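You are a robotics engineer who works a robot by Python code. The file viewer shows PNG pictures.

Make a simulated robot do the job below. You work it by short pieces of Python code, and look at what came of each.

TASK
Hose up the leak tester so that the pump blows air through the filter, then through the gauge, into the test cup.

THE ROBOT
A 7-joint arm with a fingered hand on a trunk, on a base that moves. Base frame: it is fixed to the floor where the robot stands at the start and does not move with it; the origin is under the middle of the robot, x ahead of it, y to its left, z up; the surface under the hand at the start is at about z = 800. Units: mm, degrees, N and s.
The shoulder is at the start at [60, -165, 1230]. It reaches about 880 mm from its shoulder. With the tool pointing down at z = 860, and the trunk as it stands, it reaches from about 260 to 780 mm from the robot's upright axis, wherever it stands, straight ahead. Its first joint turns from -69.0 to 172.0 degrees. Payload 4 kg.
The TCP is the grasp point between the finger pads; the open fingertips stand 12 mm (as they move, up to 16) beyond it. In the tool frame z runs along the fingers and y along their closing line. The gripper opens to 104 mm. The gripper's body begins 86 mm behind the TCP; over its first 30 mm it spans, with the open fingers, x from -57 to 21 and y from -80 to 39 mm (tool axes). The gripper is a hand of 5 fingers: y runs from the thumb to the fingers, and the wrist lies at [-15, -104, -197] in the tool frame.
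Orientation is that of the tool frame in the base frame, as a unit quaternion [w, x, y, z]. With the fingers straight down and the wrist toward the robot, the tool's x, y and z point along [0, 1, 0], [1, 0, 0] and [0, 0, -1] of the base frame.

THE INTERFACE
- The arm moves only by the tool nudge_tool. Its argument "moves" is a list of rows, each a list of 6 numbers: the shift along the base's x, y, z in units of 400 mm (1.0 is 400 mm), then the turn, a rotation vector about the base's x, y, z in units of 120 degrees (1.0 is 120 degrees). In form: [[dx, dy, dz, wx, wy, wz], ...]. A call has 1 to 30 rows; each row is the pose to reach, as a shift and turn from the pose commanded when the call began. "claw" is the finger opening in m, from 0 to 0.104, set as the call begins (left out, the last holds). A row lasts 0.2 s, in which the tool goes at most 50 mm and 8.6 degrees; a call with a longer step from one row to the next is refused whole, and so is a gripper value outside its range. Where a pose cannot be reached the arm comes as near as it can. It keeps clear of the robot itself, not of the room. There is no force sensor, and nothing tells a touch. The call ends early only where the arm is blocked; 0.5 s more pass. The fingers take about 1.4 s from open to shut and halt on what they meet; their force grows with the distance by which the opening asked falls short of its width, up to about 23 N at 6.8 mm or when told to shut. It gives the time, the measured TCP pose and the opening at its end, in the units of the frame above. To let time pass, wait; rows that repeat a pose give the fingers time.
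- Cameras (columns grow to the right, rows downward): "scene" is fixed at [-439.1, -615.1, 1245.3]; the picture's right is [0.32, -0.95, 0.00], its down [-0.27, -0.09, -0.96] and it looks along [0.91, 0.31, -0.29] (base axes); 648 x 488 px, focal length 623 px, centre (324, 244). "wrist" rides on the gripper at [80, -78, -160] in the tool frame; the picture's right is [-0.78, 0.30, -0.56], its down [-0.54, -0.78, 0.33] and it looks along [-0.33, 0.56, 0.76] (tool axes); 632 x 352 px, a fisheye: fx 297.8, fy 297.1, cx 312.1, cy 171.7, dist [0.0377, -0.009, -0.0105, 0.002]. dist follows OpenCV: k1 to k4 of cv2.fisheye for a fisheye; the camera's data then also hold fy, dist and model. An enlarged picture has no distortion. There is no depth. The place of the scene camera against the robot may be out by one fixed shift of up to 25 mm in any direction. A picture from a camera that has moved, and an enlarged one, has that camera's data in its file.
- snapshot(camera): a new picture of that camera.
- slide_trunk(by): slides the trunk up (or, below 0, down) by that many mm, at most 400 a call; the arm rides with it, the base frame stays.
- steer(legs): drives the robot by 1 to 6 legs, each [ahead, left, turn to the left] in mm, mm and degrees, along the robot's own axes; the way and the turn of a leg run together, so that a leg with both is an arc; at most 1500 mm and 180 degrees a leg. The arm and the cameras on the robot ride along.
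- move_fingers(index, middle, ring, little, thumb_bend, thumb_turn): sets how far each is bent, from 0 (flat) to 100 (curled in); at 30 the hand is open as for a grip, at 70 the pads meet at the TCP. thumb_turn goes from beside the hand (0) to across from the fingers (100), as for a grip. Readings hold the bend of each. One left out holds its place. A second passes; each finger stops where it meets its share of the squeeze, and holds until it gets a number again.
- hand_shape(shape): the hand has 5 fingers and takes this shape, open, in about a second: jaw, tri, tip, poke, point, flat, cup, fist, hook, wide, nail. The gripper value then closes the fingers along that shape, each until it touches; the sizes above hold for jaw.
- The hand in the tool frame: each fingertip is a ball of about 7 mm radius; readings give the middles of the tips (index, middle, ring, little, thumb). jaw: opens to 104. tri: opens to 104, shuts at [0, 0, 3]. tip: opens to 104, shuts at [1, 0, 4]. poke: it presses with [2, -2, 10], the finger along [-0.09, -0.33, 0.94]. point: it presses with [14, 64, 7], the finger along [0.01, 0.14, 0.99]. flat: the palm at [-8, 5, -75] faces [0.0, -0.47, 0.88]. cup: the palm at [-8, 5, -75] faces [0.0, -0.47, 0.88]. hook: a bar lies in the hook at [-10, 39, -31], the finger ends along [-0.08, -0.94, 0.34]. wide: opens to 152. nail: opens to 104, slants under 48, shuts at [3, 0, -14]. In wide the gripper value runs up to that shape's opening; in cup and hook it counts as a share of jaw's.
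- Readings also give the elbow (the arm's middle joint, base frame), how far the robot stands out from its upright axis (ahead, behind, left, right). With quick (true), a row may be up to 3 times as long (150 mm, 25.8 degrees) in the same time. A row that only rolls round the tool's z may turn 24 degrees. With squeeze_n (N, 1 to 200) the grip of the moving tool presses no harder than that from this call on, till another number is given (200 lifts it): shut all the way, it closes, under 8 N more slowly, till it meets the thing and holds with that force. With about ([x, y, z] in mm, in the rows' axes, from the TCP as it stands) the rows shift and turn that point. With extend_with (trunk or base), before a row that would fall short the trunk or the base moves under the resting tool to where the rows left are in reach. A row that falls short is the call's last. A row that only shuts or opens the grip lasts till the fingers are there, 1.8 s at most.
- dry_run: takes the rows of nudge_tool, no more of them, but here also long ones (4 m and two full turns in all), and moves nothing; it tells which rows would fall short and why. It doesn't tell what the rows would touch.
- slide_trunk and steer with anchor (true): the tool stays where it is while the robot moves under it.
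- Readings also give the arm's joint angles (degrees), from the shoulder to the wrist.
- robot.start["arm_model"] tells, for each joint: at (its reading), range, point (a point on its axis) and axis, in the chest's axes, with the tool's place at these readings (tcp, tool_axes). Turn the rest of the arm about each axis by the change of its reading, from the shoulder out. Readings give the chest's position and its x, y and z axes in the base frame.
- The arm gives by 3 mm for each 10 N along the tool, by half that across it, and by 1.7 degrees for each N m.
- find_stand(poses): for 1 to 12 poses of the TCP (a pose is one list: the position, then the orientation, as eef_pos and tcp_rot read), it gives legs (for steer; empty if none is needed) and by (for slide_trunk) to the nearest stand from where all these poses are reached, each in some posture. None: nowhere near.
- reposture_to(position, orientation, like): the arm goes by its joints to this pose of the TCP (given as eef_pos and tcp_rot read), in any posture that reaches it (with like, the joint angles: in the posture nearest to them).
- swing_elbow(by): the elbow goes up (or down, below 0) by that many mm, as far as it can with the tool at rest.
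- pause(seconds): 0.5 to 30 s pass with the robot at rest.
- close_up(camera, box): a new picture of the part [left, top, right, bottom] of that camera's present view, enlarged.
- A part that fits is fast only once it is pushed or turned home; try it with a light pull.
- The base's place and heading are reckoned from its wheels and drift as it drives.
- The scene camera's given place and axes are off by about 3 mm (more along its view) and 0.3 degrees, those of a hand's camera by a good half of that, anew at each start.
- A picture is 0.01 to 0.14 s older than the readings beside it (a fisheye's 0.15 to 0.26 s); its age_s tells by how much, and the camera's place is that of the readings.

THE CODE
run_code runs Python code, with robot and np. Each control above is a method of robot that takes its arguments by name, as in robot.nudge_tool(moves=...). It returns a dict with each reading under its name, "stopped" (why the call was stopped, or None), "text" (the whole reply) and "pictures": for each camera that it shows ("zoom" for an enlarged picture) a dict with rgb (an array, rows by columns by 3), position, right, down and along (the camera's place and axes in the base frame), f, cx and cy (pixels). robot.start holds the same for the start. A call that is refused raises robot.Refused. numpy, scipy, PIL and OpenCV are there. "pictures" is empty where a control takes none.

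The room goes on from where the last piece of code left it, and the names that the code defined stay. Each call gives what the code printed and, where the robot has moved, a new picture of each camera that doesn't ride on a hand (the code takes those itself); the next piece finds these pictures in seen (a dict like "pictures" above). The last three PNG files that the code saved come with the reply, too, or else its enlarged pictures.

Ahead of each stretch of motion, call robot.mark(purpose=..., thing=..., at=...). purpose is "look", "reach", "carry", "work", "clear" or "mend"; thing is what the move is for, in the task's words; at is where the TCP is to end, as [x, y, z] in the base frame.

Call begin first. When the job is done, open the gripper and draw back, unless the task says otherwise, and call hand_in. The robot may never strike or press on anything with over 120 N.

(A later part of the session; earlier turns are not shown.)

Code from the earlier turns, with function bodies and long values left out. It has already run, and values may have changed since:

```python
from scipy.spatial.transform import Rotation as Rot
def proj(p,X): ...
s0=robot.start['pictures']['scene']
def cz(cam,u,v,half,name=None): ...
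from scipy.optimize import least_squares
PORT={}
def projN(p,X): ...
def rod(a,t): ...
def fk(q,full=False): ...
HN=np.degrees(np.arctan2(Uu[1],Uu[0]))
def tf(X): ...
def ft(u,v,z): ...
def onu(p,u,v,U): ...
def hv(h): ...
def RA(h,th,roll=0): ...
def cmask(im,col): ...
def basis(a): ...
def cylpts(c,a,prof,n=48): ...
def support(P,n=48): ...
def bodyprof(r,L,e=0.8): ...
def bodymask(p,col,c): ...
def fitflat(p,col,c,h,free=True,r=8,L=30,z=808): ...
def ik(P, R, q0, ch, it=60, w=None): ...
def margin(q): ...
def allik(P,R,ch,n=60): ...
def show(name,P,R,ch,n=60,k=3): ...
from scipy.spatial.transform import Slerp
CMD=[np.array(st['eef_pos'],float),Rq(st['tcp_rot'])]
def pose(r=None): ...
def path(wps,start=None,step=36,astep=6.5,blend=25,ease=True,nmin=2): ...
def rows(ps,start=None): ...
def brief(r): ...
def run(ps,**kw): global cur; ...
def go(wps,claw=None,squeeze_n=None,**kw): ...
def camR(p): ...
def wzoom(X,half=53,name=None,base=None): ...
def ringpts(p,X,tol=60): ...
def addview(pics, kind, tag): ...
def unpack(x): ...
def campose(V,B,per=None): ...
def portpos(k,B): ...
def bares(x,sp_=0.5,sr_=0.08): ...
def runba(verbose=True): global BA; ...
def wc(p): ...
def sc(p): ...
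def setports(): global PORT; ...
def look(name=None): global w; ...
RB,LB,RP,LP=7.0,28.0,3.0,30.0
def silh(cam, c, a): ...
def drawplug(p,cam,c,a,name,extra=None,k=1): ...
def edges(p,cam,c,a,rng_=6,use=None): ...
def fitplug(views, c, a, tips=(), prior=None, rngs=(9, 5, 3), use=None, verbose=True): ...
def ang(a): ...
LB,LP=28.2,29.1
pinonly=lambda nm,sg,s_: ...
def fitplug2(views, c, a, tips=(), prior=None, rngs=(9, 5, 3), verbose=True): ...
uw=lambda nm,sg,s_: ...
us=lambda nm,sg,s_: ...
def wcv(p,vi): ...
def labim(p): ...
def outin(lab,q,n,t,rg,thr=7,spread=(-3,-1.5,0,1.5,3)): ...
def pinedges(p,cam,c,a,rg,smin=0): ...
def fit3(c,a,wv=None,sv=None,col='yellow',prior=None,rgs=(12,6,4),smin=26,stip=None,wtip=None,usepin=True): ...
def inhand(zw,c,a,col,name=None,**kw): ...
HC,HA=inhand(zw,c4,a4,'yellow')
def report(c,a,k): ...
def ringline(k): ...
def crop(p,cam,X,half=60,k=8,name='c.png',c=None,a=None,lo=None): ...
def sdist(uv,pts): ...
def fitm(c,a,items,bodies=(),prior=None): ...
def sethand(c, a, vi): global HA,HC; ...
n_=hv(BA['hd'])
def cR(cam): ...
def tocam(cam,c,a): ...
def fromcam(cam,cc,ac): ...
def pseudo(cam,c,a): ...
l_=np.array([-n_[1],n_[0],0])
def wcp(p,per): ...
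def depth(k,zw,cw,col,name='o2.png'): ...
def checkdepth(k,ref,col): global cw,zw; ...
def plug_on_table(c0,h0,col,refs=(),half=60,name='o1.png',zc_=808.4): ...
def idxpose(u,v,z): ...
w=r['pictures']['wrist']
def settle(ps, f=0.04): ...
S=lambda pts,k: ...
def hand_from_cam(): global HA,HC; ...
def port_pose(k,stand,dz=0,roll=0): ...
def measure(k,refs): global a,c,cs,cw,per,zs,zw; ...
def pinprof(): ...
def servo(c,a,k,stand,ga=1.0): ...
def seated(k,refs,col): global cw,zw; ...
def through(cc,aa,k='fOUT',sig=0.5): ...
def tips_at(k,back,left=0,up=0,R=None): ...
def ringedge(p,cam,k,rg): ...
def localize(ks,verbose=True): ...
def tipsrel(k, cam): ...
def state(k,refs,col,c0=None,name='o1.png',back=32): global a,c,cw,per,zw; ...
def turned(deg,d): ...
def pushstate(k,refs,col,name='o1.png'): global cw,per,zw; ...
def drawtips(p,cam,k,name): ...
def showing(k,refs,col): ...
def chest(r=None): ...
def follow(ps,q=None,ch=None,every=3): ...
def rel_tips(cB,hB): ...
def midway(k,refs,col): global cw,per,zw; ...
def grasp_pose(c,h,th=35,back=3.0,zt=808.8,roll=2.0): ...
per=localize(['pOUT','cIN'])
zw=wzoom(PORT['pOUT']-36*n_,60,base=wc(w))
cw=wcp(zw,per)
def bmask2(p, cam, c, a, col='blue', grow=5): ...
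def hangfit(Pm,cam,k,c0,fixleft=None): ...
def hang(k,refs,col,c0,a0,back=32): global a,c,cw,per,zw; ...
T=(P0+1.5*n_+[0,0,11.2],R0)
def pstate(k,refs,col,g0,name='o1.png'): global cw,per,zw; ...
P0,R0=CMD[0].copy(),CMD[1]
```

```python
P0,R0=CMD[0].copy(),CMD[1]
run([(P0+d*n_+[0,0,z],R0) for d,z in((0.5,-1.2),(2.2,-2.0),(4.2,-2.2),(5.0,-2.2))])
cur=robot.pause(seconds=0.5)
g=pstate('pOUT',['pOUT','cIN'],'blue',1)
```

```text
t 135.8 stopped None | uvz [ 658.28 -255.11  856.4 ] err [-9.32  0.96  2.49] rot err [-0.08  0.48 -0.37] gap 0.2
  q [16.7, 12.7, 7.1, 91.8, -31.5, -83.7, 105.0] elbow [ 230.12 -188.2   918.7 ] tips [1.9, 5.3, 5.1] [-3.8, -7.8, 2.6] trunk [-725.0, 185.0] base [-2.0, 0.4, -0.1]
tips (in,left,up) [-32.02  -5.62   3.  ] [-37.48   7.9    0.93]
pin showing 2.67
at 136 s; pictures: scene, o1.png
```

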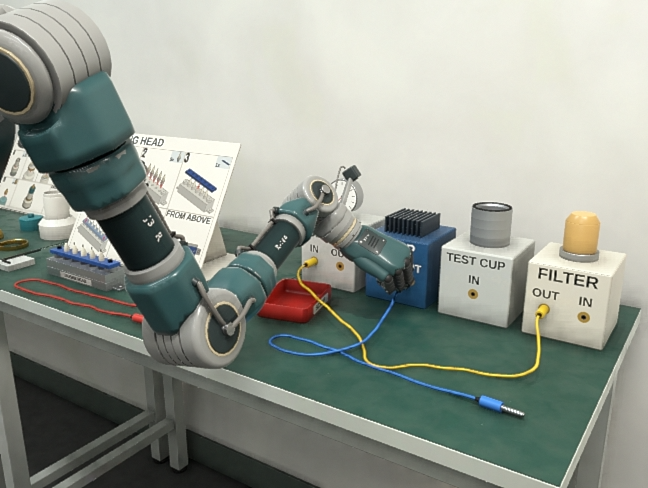

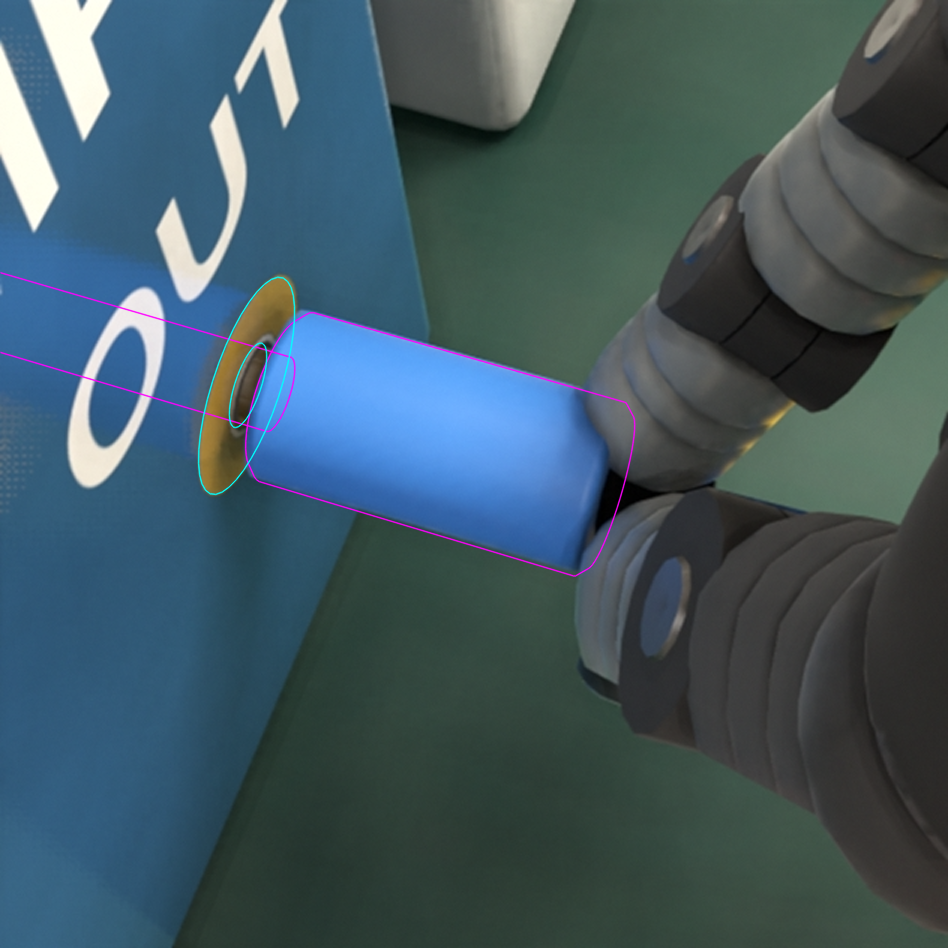

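```python
P0,R0=CMD[0].copy(),CMD[1]
run([(P0+d*n_+y*l_+[0,0,z],R0) for d,y,z in((0,0.3,1.5),(0.3,0.6,3.2),(0.8,0.8,4.2))])
cur=robot.pause(seconds=0.5)
g=pstate('pOUT',['pOUT','cIN'],'blue',1)
```

```text
t 137.2 stopped None | uvz [ 660.16 -255.54  857.6 ] err [-8.24 -0.27 -0.51] rot err [-0.05  0.73 -0.37] gap 0.2
  q [17.1, 12.8, 7.1, 91.9, -31.5, -84.0, 104.6] elbow [ 234.02 -185.39  919.7 ] tips [0.7, 6.2, 4.4] [-3.8, -7.8, 2.6] trunk [-725.0, 185.0] base [-1.7, 0.2, -0.1]
tips (in,left,up) [-29.95  -6.2    3.38] [-34.6    7.82   2.24]
pin showing 0.03
at 138 s; pictures: scene, o1.png
```

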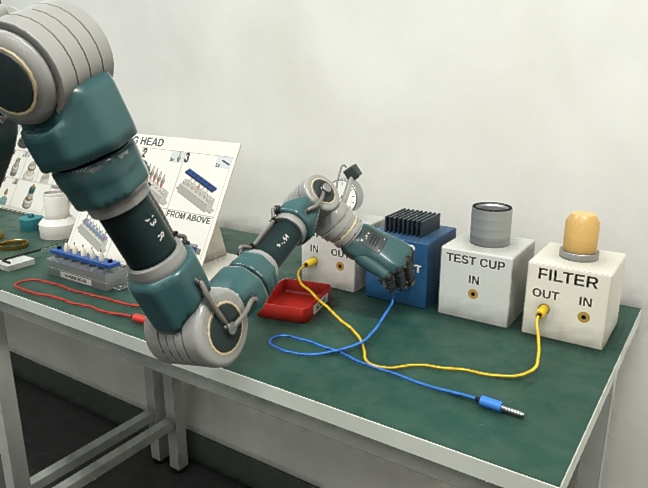

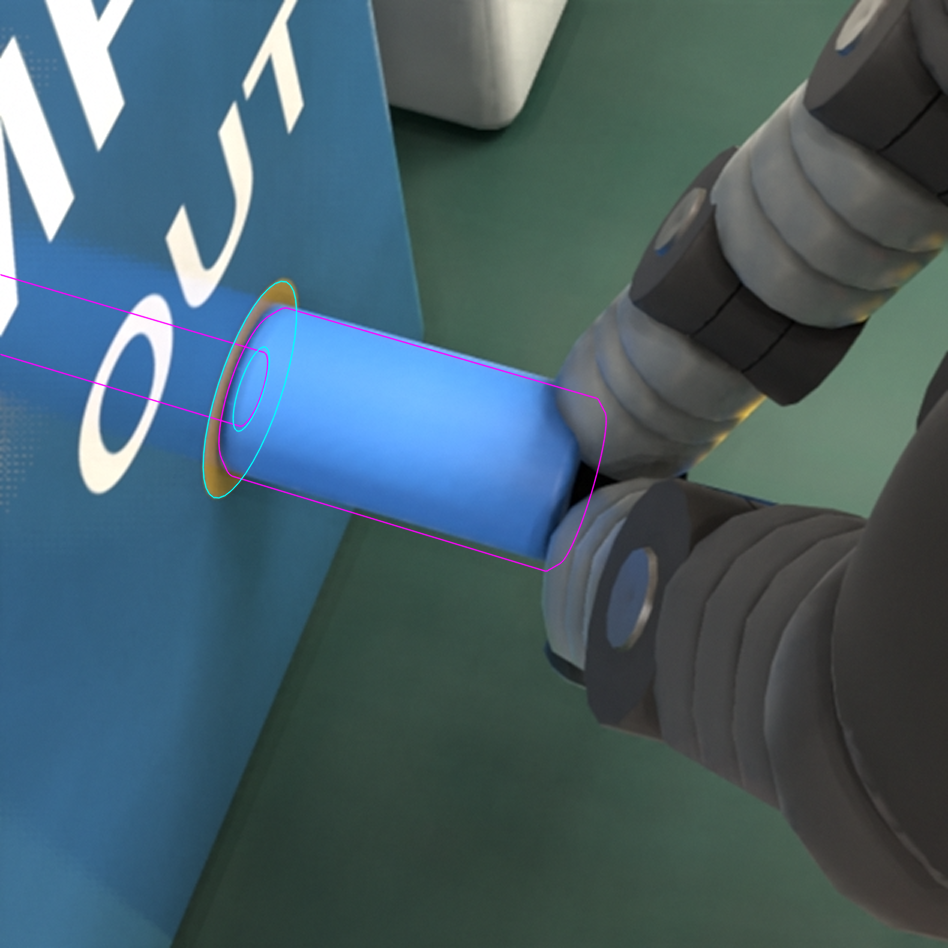

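```python
c0=ft(444,-496,808.4);u,v=proj(sc(s0),c0);zs=cz('scene',u+8,v,54);cs=sc(zs)
x,res=fitflat(cs,'blue',c0,-94+HN,free=False,r=7,L=28.2,z=808.4) if False else (None,None)
Pm=bmask2(zs,cs,c0,hv(-94+HN),'blue',grow=6)
Sb=support(Pm)+0.3
f=lambda x:support(projN(cs,cylpts(np.array([x[0],x[1],808.4]),hv(x[2]),bodyprof(RB,LB))))-Sb
s=least_squares(f,[c0[0],c0[1],-94+HN],loss='cauchy',f_scale=1.5,diff_step=1e-5)
cB=np.array([s.x[0],s.x[1],808.4]);hB=s.x[2];print(cB,tf(cB),hB,hB-HN,np.median(np.abs(s.fun)))
drawplug(zs,cs,cB,hv(hB),'o1.png',k=1.5)
u,v=proj(sc(s0),ft(500,-330,803));z2=cz('scene',u,v,130,'o2.png')
cw2=None
c1_,h1_,_=plug_on_table(cB,hB,'blue',['cIN'],half=53,name='o3.png')
G=grasp_pose(cB,hB);print(tf(G[0]))
```

```text
[ 299.02 -595.28  808.4 ] [ 444.48 -496.2   808.4 ] -109.69911760199268 -94.51742049699733 1.102715681690647
rings [('cIN', 48, 0.4)] per [ 0.96 -0.25  1.02 -0.08 -0.03  0.03]
plug [ 296.93 -596.77  808.4 ] uv [ 442.85 -498.18  808.4 ] heading -109.13162080760236 table -93.94992370260701 res 0.6400716160590321
[ 444.3  -490.92  811.48]
at 138 s; pictures: o1.png, o2.png, o3.png
```

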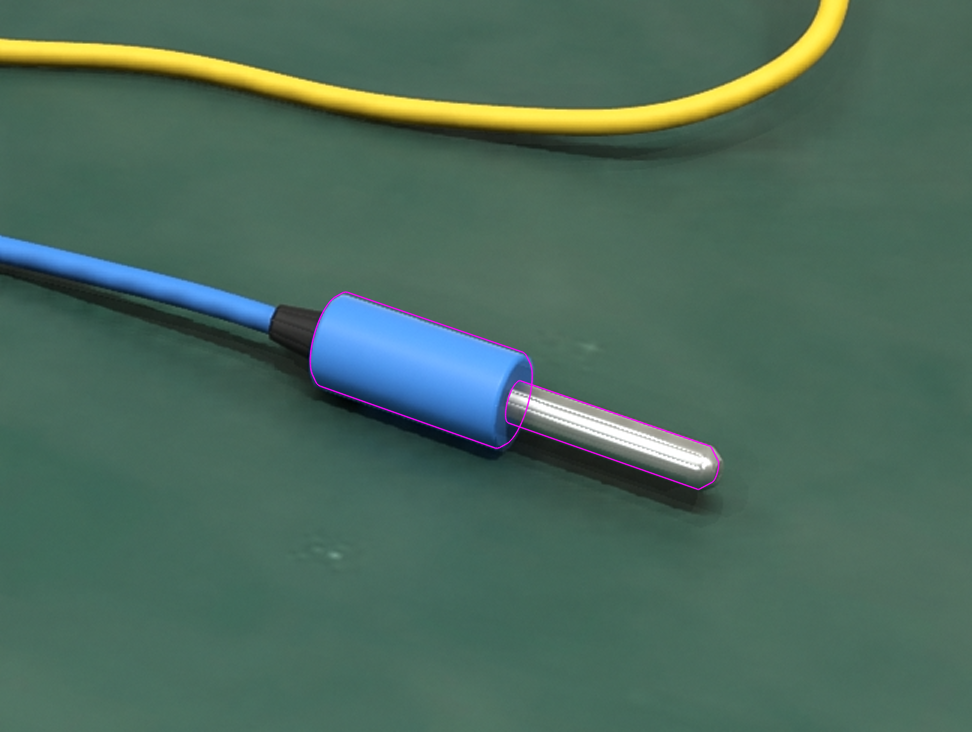

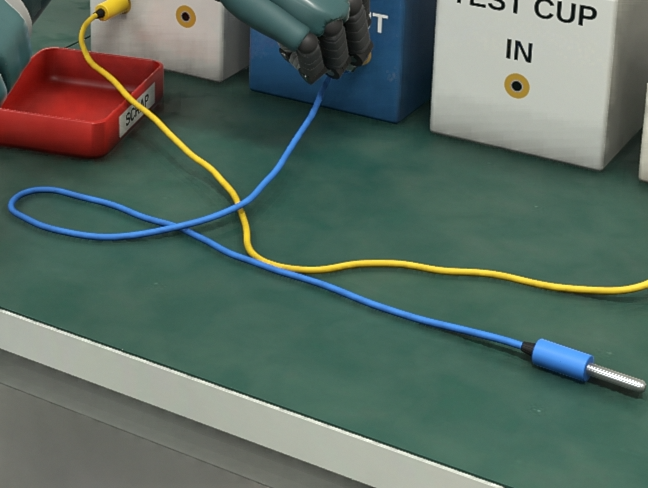

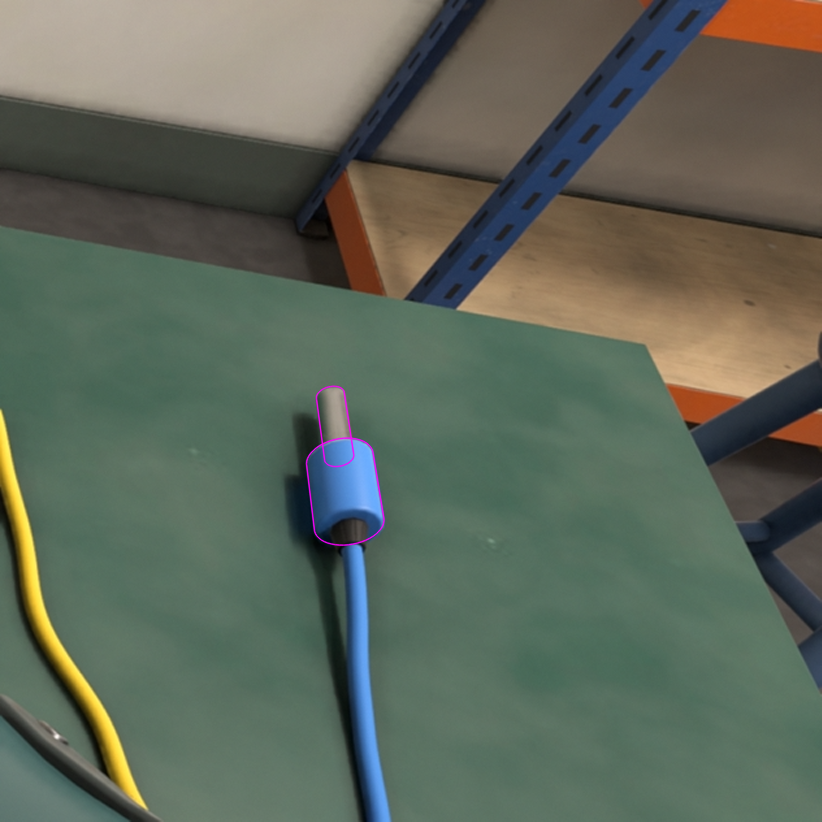

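```python
cB=(cB*2+c1_)/3;hB=-109.5
G=grasp_pose(cB,hB);Gc=(G[0]-ft(-2,0.8,0.3)*0,G[1])
P0,R0=CMD[0].copy(),CMD[1]
rel=[(P0-7*n_+[0,0,-2],R0),(P0-13*n_+[0,0,-2],R0),(P0-17*n_+[0,0,-1],R0)]
hov=(G[0]+[0,0,26],G[1])
wps=[(P0-32*n_+[0,0,30],R0),(ft(540,-380,900),RA(-62,35,1)),(hov[0]+[0,0,18],hov[1]),hov]
ps=path(wps,start=rel[-1])
print(len(ps));q=follow(rel+ps+[G])
r=robot.dry_run(moves=rows(rel+ps+[G]));print(r['text'])
```

```text
18
0 [ 17.  13.   7.  92. -31. -83. 105.] e 0.0 elbow [ 231. -189.  918.] wrist [ 536. -151. 1009.]
3 [ 15.  13.   8.  96. -31. -85. 104.] e 0.0 elbow [ 222. -191.  915.] wrist [ 522. -151. 1018.]
6 [ 15.  12.  11. 101. -37. -95. 107.] e 0.0 elbow [ 220. -187.  913.] wrist [ 511. -161. 1045.]
9 [  17.   11.   16.   99.  -44. -104.  115.] e 0.0 elbow [ 228. -183.  916.] wrist [ 519. -188. 1051.]
12 [  19.   12.   23.   95.  -50. -112.  123.] e 0.0 elbow [ 242. -186.  922.] wrist [ 532. -231. 1050.]
15 [  22.   13.   31.   87.  -54. -115.  133.] e 0.0 elbow [ 258. -189.  931.] wrist [ 545. -287. 1032.]
18 [  28.   14.   44.   76.  -60. -115.  143.] e 0.0 elbow [ 286. -194.  948.] wrist [ 552. -360. 1014.]
21 [  28.   15.   47.   68.  -58. -111.  151.] e 0.0 elbow [ 285. -197.  949.] wrist [ 552. -374.  968.]
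every row is in reach
fingertips at the last pose, as now bent (base frame): [[291.0, -590.0, 808.0], [312.0, -554.0, 852.0], [321.0, -538.0, 848.0], [326.0, -527.0, 846.0], [306.0, -590.0, 807.0]]
at 138 s; pictures: scene
```

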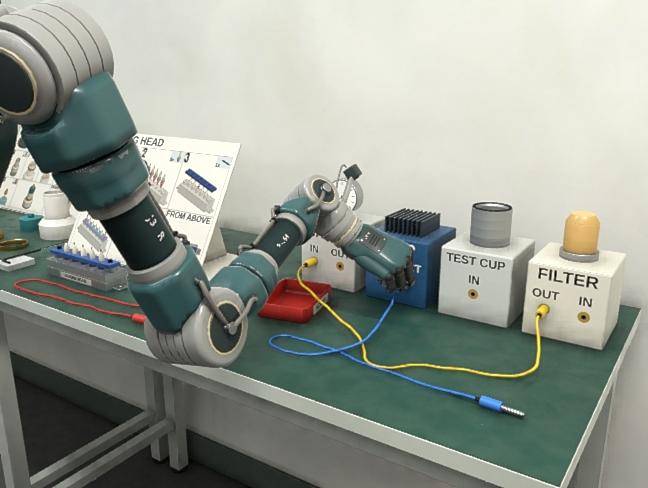

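```python
camp=np.array([tf(P+R.apply([80,-78,-160])) for P,R in rel+ps+[G]]);print(np.round(camp[::3]))
assert camp[:,2].min()>975
robot.mark(purpose='clear',thing='blue hose plug at pump OUT',at=[float(x) for x in rel[-1][0]])
run(rel,claw=0.028,squeeze_n=200)
if not cur['stopped']:
    robot.mark(purpose='reach',thing='other plug of the blue hose',at=[float(x) for x in G[0]])
    run(ps)
cur=robot.pause(seconds=0.5)
look('w.png')
c1_,h1_,_=plug_on_table(cB,hB,'blue',[],half=60,name='o1.png');rel_tips(c1_,h1_)
u,v=proj(sc(s0),PORT['pOUT']-14*n_);zs=cz('scene',u,v,54);drawplug(zs,sc(zs),PORT['pOUT']-LB/2*n_,n_,'o2.png',k=1.3)
```

```text
[[ 635. -177. 1033.]
 [ 621. -177. 1042.]
 [ 601. -209. 1069.]
 [ 588. -264. 1074.]
 [ 572. -326. 1073.]
 [ 551. -390. 1056.]
 [ 523. -458. 1037.]
 [ 517. -471.  991.]]
t 138.7 stopped None | uvz [ 648.08 -253.01  857.5 ] err [-3.32  2.24  0.39] rot err [-0.2   0.39 -0.04] gap 26.7
  q [14.6, 12.3, 7.5, 95.3, -31.6, -84.5, 104.4] elbow [ 218.88 -191.46  913.6 ] tips [0.3, 21.1, 2.8] [-0.1, -21.5, 3.4] trunk [-725.0, 185.0] base [-1.7, 0.3, -0.1]
t 142.8 stopped None | uvz [ 440.15 -491.8   837.  ] err [-3.59 -0.22 -0.48] rot err [0.13 0.14 0.19] gap 27.2
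  q [29.9, 11.9, 50.8, 74.0, -65.1, -110.8, 144.3] elbow [ 293.08 -180.44  952.5 ] tips [0.3, 21.1, 2.8] [-0.1, -21.5, 3.4] trunk [-725.0, 185.0] base [-1.8, 0.3, -0.1]
plug [ 289.11 -583.45  808.4 ] uv [ 431.81 -487.38  808.4 ] heading -173.75776051209604 table -158.5760634071007 res 24.398110569967457
tip rel plug along,right,up [13.6  0.3 25.9]
tip rel plug along,right,up [-24.8 -18.1  26.5]
at 143 s; pictures: scene, w.png, o1.png, o2.png
```

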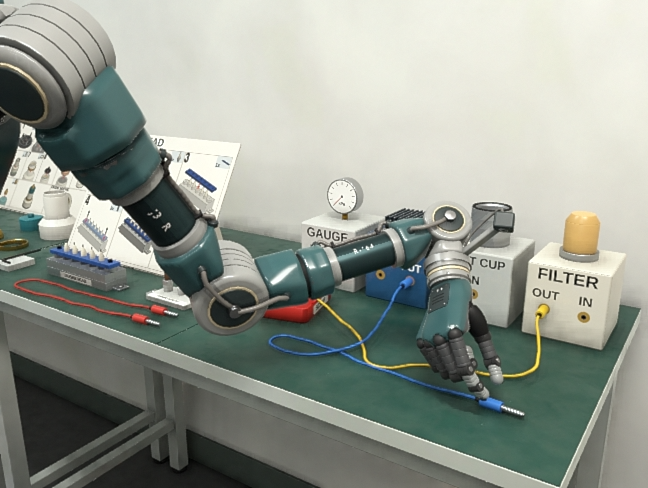

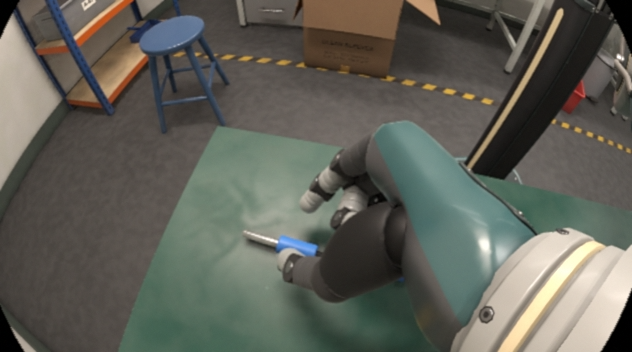

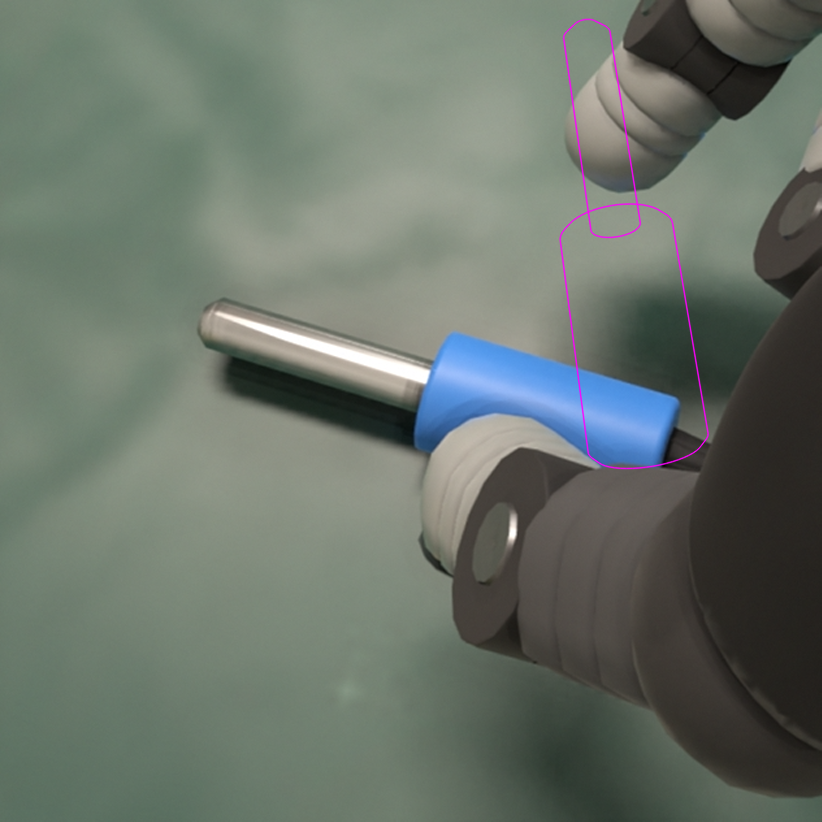

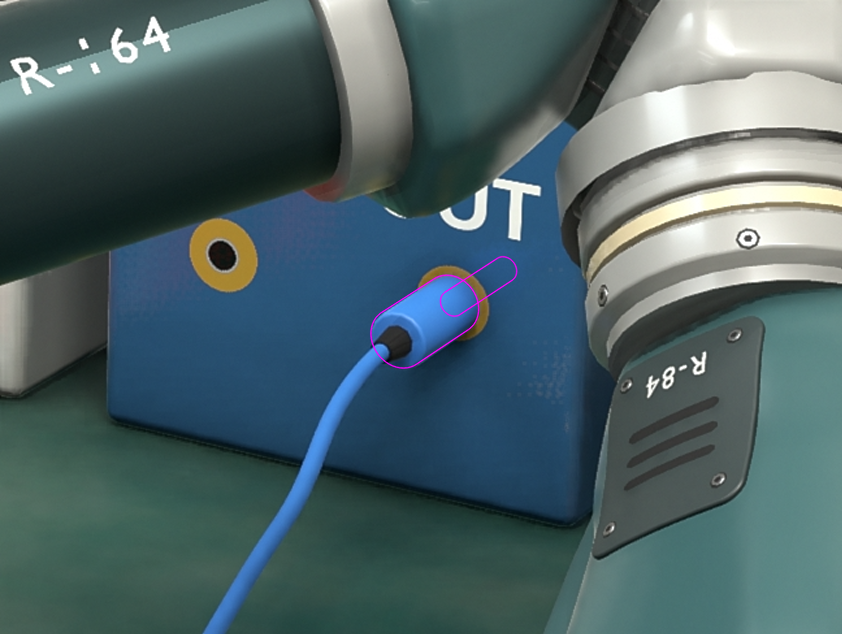

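```python
p=wzoom(cB+12*hv(hB),60,base=wc(w));cam=wc(p)
pin=np.array(S([(197,325),(225,299),(330,331.5),(430,362.5),(212,348),(320,381),(414,410)],1.3))
body=np.array(S([(470,337),(570,366),(665,393),(415,425),(432,368)],1.3))
c2,a2=fitm(cB,hv(hB),[(cam,'pin',pin,1.0),(cam,'body',body,1.0)],prior=lambda cc,aa:[(cc[2]-808.4)/0.1,aa[2]/0.005])
h2=np.degrees(np.arctan2(a2[1],a2[0]));print(tf(c2),h2,tf(cB),hB);drawplug(p,cam,c2,a2,'o1.png',k=1.3);rel_tips(c2,h2);rel_tips(cB,hB)
```

```text
res [ 2.5  0.1 -1.7 -2.  -0.8 -1.2 -1.3]
   res [-0.7  0.1  1.4 -0.7 -1.7]
   res [0.2 0.7]
[ 444.72 -494.34  808.42] -109.24562241508617 [ 443.94 -496.86  808.4 ] -109.5
tip rel plug along,right,up [-0.5 25.8 25.9]
tip rel plug along,right,up [ -0.4 -16.8  26.5]
tip rel plug along,right,up [-2.9 25.2 25.9]
tip rel plug along,right,up [ -3.1 -17.4  26.5]
at 143 s; pictures: o1.png
```

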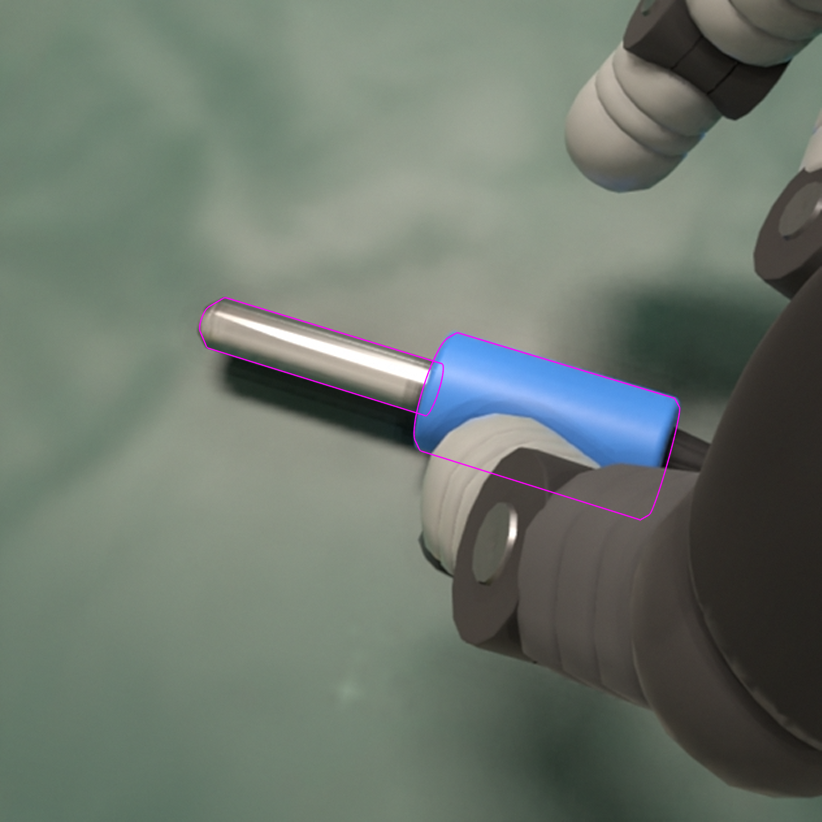

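```python
aB=hv(h2);rB_=np.array([aB[1],-aB[0],0]);P0,R0=CMD[0].copy(),CMD[1]
T=(P0-2.3*aB-4.0*rB_+[0,0,-25.5],R0)
robot.mark(purpose='reach',thing='other plug of the blue hose',at=[float(x) for x in T[0]])
go([(T[0]+[0,0,12],R0),T],step=12,blend=6)
cur=robot.pause(seconds=0.5)
look('w.png')
c3,h3,_=plug_on_table(c2,h2,'blue',[],half=60,name='o1.png');rel_tips(c3,h3);rel_tips(c2,h2)
u,v=proj(sc(s0),c2);zs=cz('scene',u+8,v-5,54,'o2.png')
```

```text
t 144.5 stopped None | uvz [ 444.55 -487.39  812.5 ] err [-3.34  2.18  0.52] rot err [0.1  0.12 0.1 ] gap 27.5
  q [30.1, 11.6, 51.5, 69.4, -64.3, -108.4, 148.4] elbow [ 290.94 -179.78  949.9 ] tips [1.4, 21.5, 4.3] [-0.1, -21.5, 3.4] trunk [-725.0, 185.0] base [-1.8, 0.3, -0.1]
plug [ 297.81 -595.01  808.4 ] uv [ 443.24 -496.25  808.4 ] heading -108.62526764500302 table -93.44357054000767 res 1.8286774806774417
tip rel plug along,right,up [-6.5 20.4  0.3]
tip rel plug along,right,up [ -6.4 -22.1   2.1]
tip rel plug along,right,up [-4.3 21.8  0.3]
tip rel plug along,right,up [ -4.6 -20.7   2.1]
at 145 s; pictures: scene, w.png, o1.png, o2.png
```

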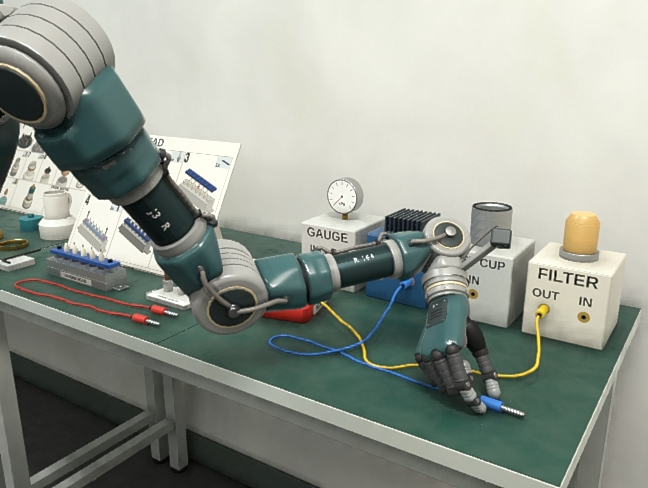

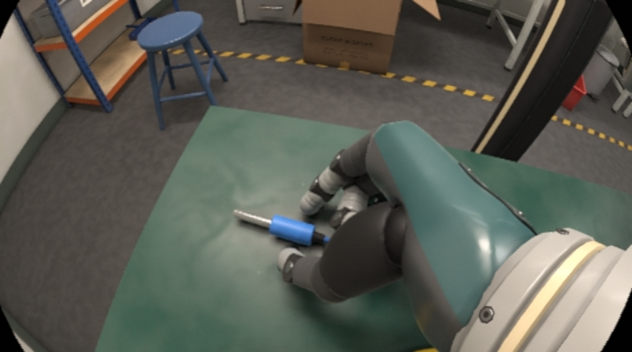

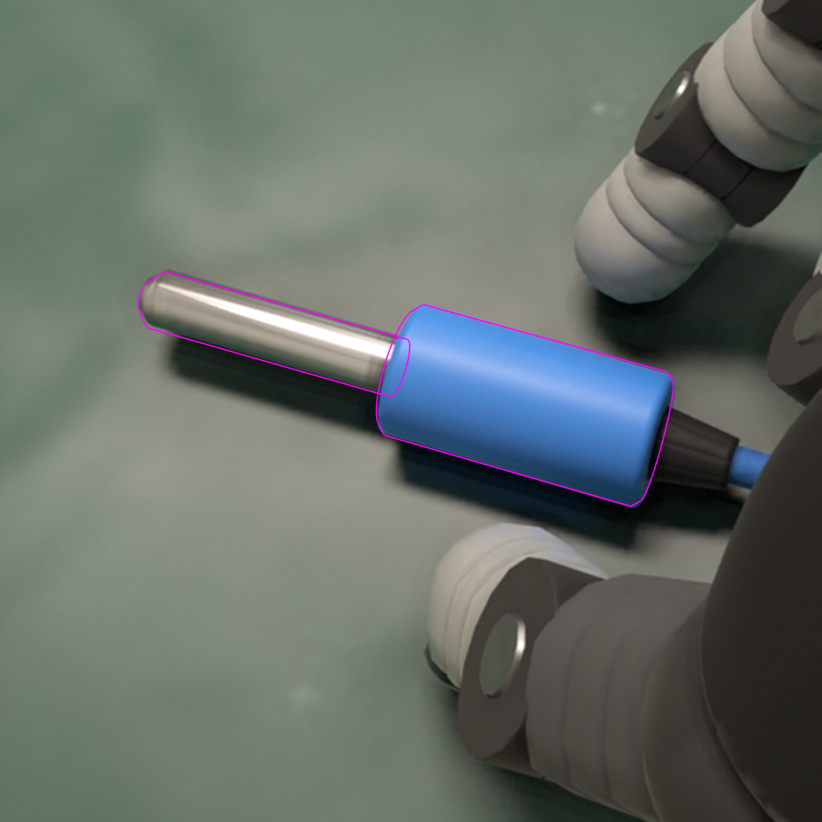

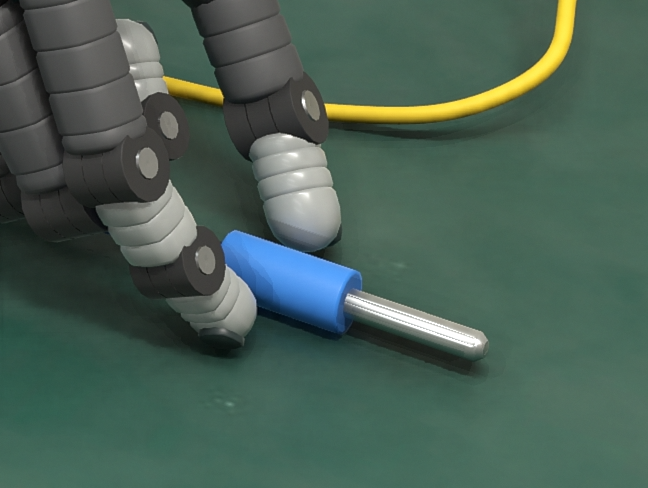

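```python
P0,R0=CMD[0].copy(),CMD[1]
T=(P0+3.0*aB+0.3*rB_+[0,0,-0.4],R0)
run([(T[0]-1.0*aB,R0),T,T,T,T],claw=0.0,squeeze_n=13)
cur=robot.pause(seconds=0.5)
look('w.png')
c3,h3,_=plug_on_table(c3,h3,'blue',[],half=60,name='o1.png');rel_tips(c3,h3)
u,v=proj(sc(s0),c2);zs=cz('scene',u+8,v-5,54,'o2.png')
```

```text
t 146.4 stopped None | uvz [ 444.46 -491.25  811.9 ] err [-2.92  1.29  0.32] rot err [-0.02  0.3   0.06] gap 6.4
  q [30.3, 12.2, 51.6, 68.6, -64.2, -108.1, 148.5] elbow [ 294.53 -178.91  953.7 ] tips [1.1, 10.5, 4.0] [-0.1, -12.0, 3.4] trunk [-725.0, 185.0] base [-1.8, 0.3, -0.1]
plug [ 289.33 -606.44  808.4 ] uv [ 438.05 -509.5   808.4 ] heading -155.90940343428105 table -140.7277063292857 res 9.580132171134835
tip rel plug along,right,up [-7.1 14.9  0.3]
tip rel plug along,right,up [-24.3   0.3   0.8]
at 147 s; pictures: scene, w.png, o1.png, o2.png
```

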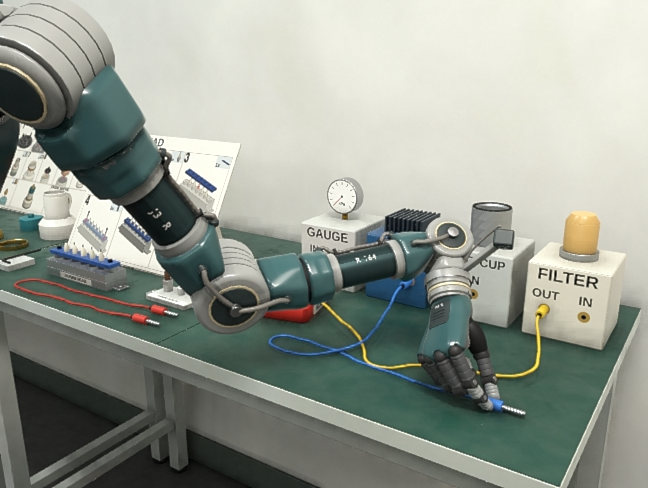

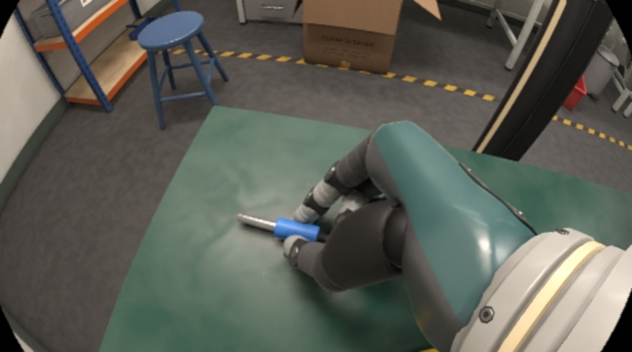

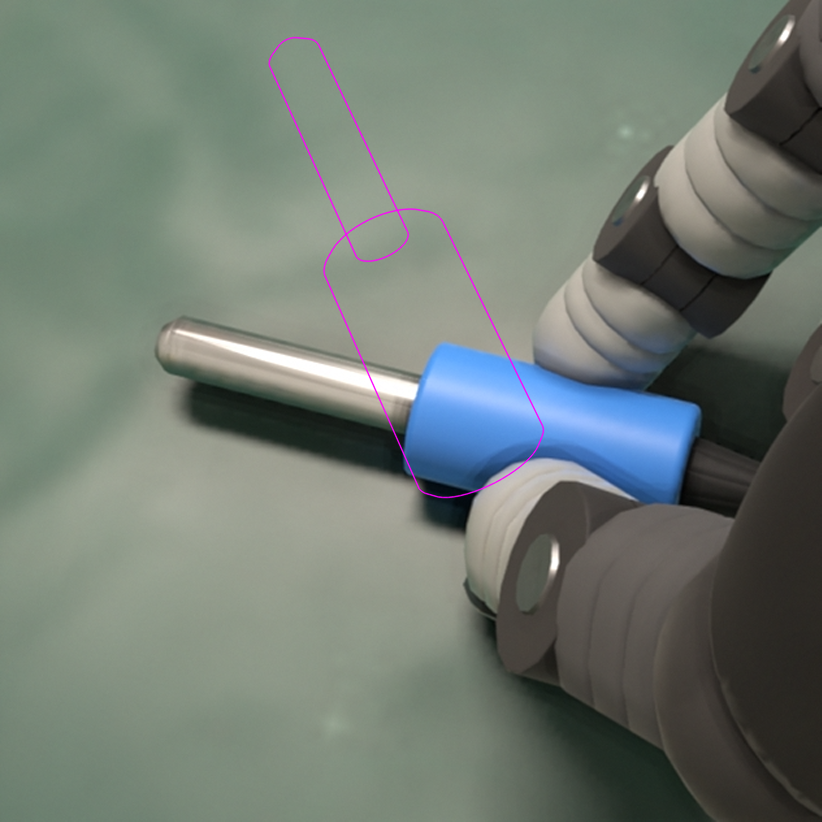

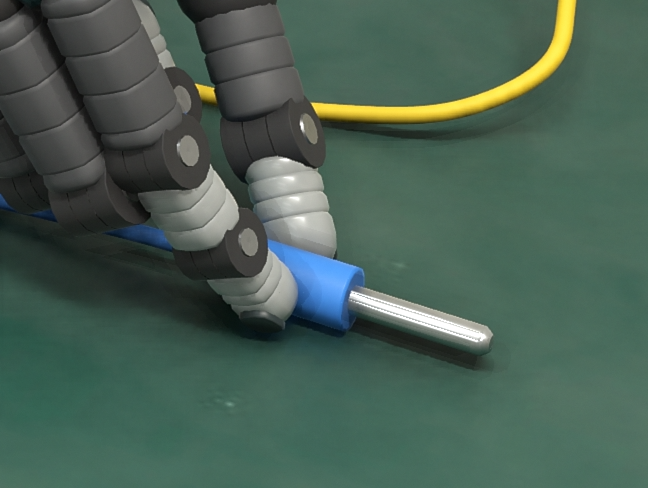

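```python
c3,h3=np.array([297.81,-595.01,808.4]),-108.6
p=wzoom(c3+12*hv(h3),60,base=wc(w));cam=wc(p);cs=sc(zs)
pin=np.array(S([(155,345),(190,318),(300,345),(418,375),(175,374),(290,403),(403,431)],1.3))
body=np.array(S([(455,346),(525,363),(685,402),(405,450),(425,475),(700,420)],1.3))
pins=np.array([(493,341),(365,289.5),(420,306.5),(478,325.5),(355,315.5),(420,337),(476,355.5)],float)
c,a=fitm(c3,hv(h3),[(cam,'pin',pin,1.0),(cam,'body',body,1.0),(cs,'pin',pins,3.0)],prior=lambda cc,aa:[(cc[2]-808.6)/0.3])
print(tf(c),ang(a));drawplug(p,cam,c,a,'o1.png',k=1.3);drawplug(zs,cs,c,a,'o2.png',k=1.3)
CC,CA=tocam(cam,c,a);hand_from_cam()
Pf,Rf=port_pose('fIN',8);print(tf(Pf))
Rh=Rot.from_rotvec(np.radians([0,0,-30]))*Rf;Ph=ft(590,-533,858)-Rh.apply(HC)
P0,R0=CMD[0].copy(),CMD[1]
wps=[(P0+[0,0,22],R0),(ft(500,-505,855),Slerp([0,1],Rot.concatenate([R0,Rh]))([0.5])[0]),(Ph,Rh)]
ps=path(wps,step=26,astep=6.0);print(len(ps))
allp=ps+path([(Pf,Rf),(Pf+38*n_,Rf)],start=ps[-1]);follow(allp);print(robot.dry_run(moves=rows(allp))['text'])
```

```text
res [ 1.3 -0.5 -0.2 -0.7 -0.5 -0.6 -1.1]
   res [-1.5 -1.4 -0.9 -2.  -2.5  0.7]
   res [ 4.5 -0.2 -0.2  0.8 -0.3 -0.   2.7]
   res [-1.5]
[ 444.81 -494.43  808.16] [-106.74    0.37]
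in hand [ 0.25 -0.03  5.53] [ 0.82 -0.05  0.57]
[ 640.41 -551.84  855.93]
14
0 [  31.   13.   52.   67.  -64. -108.  149.] e 0.0 elbow [ 298. -185.  956.] wrist [ 556. -375.  974.]
3 [  29.   12.   48.   74.  -63. -105.  138.] e 0.0 elbow [ 289. -182.  949.] wrist [ 551. -360.  997.]
6 [ 25.  12.  44.  80. -59. -98. 126.] e 0.0 elbow [ 271. -185.  939.] wrist [ 538. -348. 1008.]
9 [ 24.  15.  42.  80. -51. -88. 115.] e 0.0 elbow [ 266. -201.  938.] wrist [ 537. -355. 1012.]
12 [ 23.  18.  40.  78. -43. -79. 105.] e 0.0 elbow [ 265. -223.  943.] wrist [ 539. -373. 1016.]
15 [ 22.  20.  40.  77. -37. -74. 100.] e 0.0 elbow [ 261. -233.  944.] wrist [ 534. -386. 1015.]
18 [ 19.  26.  41.  73. -20. -62.  83.] e 0.0 elbow [ 251. -267.  951.] wrist [ 522. -427. 1011.]
21 [ 26.  30.  37.  61. -18. -56.  81.] e 0.0 elbow [ 283. -281.  978.] wrist [ 559. -441. 1010.]
every row is in reach
fingertips at the last pose, as now bent (base frame): [[508.0, -719.0, 853.0], [473.0, -694.0, 896.0], [457.0, -685.0, 893.0], [446.0, -681.0, 891.0], [514.0, -698.0, 853.0]]
at 147 s; pictures: scene, o1.png, o2.png
```

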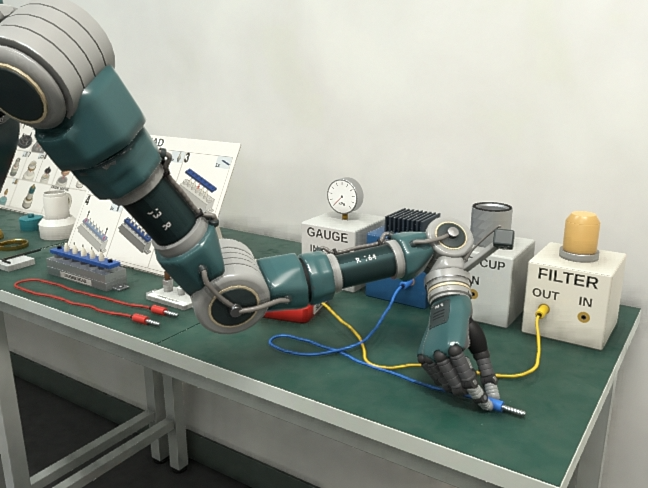

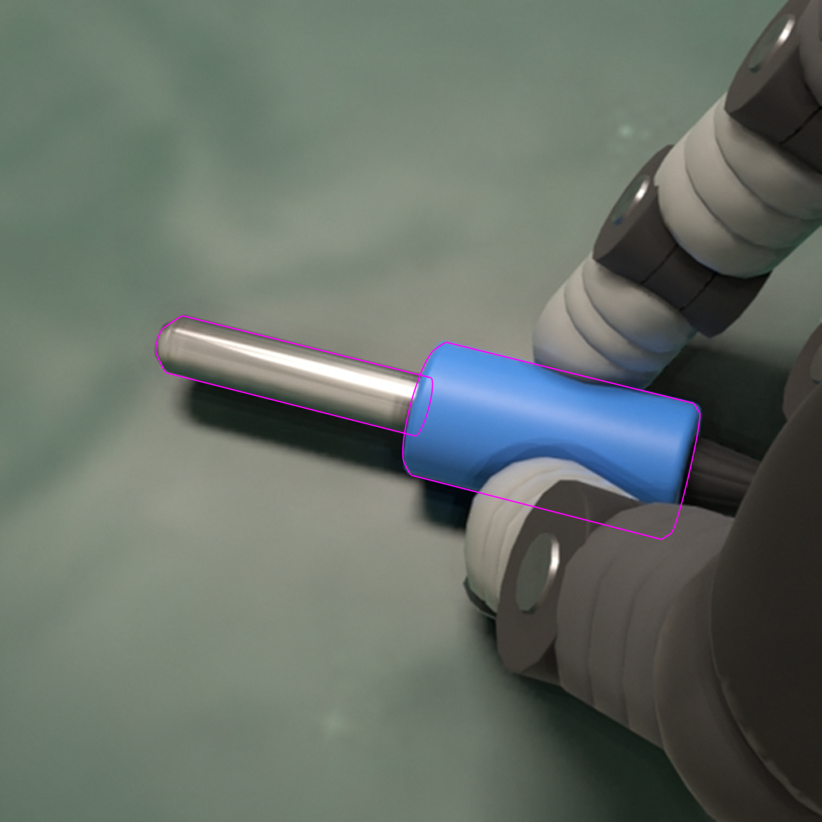

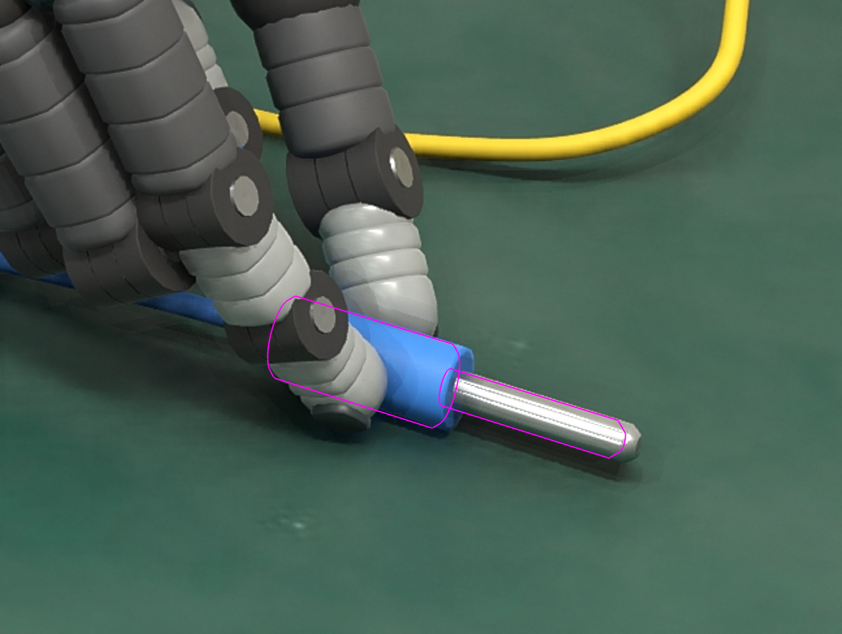

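```python
robot.mark(purpose='carry',thing='blue hose plug to filter IN',at=[float(x) for x in Pf+15*n_])
run(ps)
cur=robot.pause(seconds=0.5)
look('w.png');per=localize(['fIN']);c,a=fromcam(wcp(w,per),CC,CA)
zw=wzoom(c+15*a,53,base=wc(w));cw=wcp(zw,per)
u,v=proj(sc(s0),c+20*a);zs=cz('scene',min(u,593),v,54);cs=sc(zs)
report(c,a,'fIN')
drawplug(zw,cw,c,a,'o1.png',k=1.5,extra=ringline('fIN'));drawplug(zs,cs,c,a,'o2.png',k=1.5,extra=ringline('fIN'))
```

```text
t 150.0 stopped None | uvz [ 586.58 -529.67  861.5 ] err [-0.58  1.53 -0.9 ] rot err [-0.09  0.13 -0.07] gap 5.0
  q [22.7, 17.7, 40.9, 79.0, -42.6, -78.2, 103.4] elbow [ 262.09 -218.59  938.7 ] tips [1.4, 9.4, 5.2] [0.6, -12.8, 2.5] trunk [-725.0, 185.0] base [-1.8, 0.3, -0.1]
rings [('fIN', 48, 0.3)] per [-0.1  -1.47  1.04 -0.13  0.03 -0.03]
tip rel port (in,left,up) [-69.35  -2.15   6.36] body [-106.65   19.64    6.33] yaw,pitch [-30.3    0.03]
at 151 s; pictures: scene, w.png, o1.png, o2.png
```

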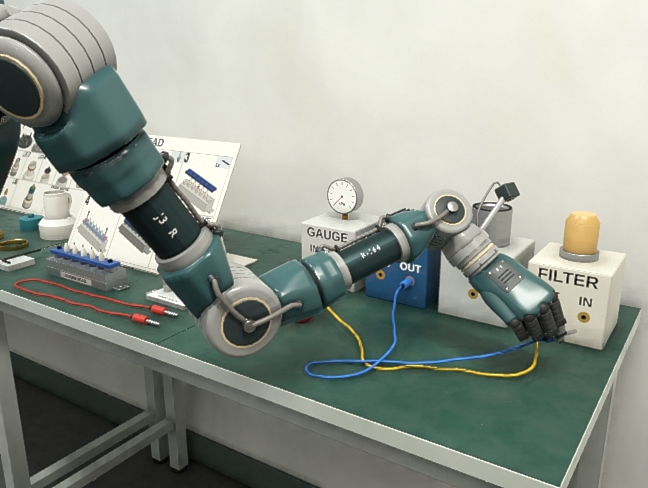

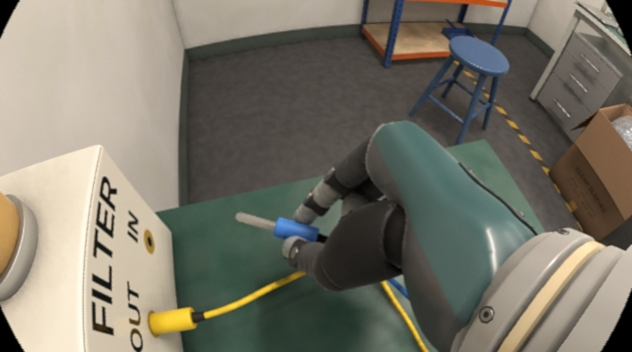

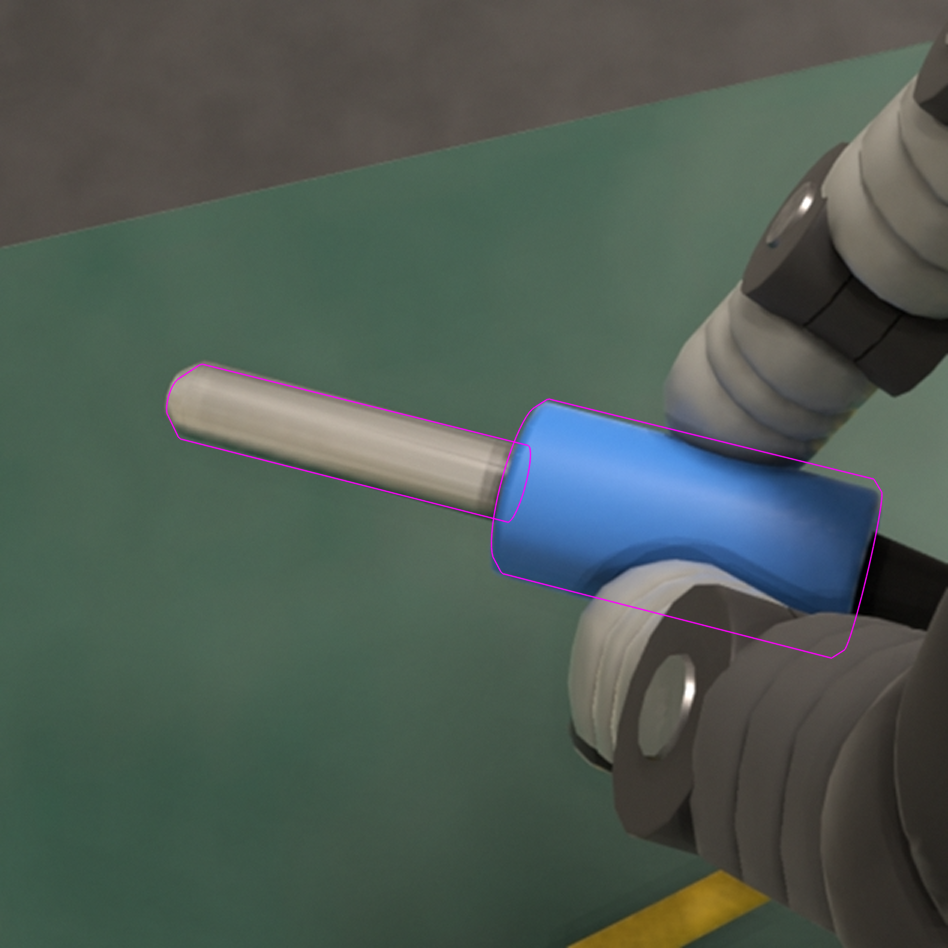

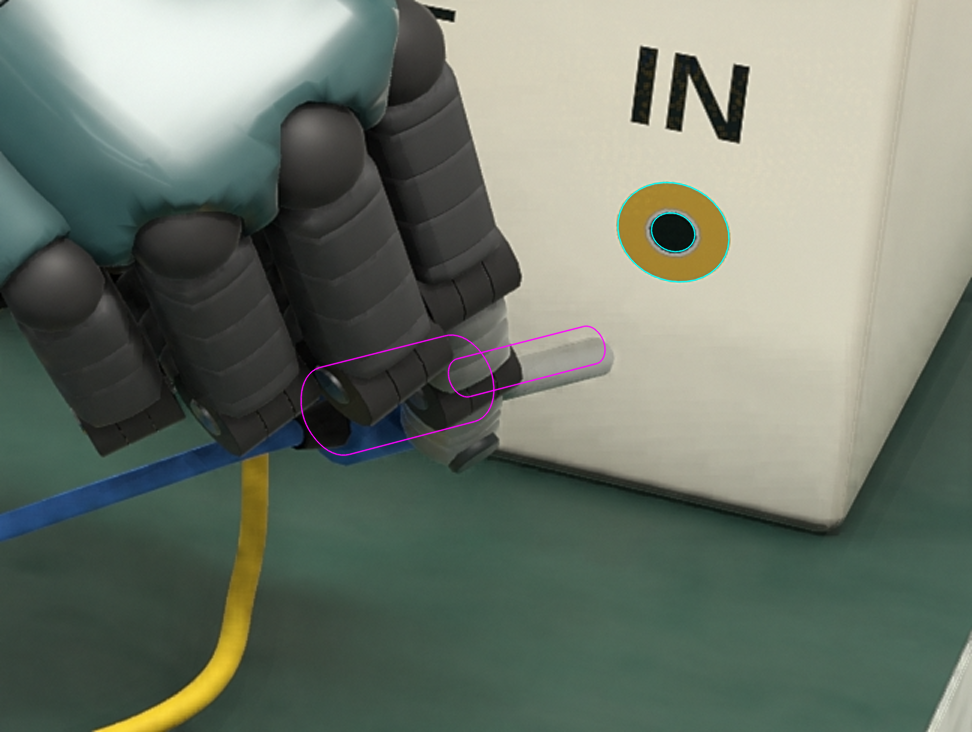

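```python
per=localize(['fIN','fOUT']);cw=wcp(zw,per)
crop(zs,cs,c+20*a,115,4,'o1.png');crop(zw,cw,c+20*a,160,3,'o2.png')
```

```text
rings [('fIN', 48, 0.29), ('fOUT', 35, 0.23)] per [ 0.24 -2.14  0.3  -0.1   0.04 -0.06]
crop origin 211 131 k 4
crop origin 141 149 k 3
at 151 s; pictures: o1.png, o2.png
```

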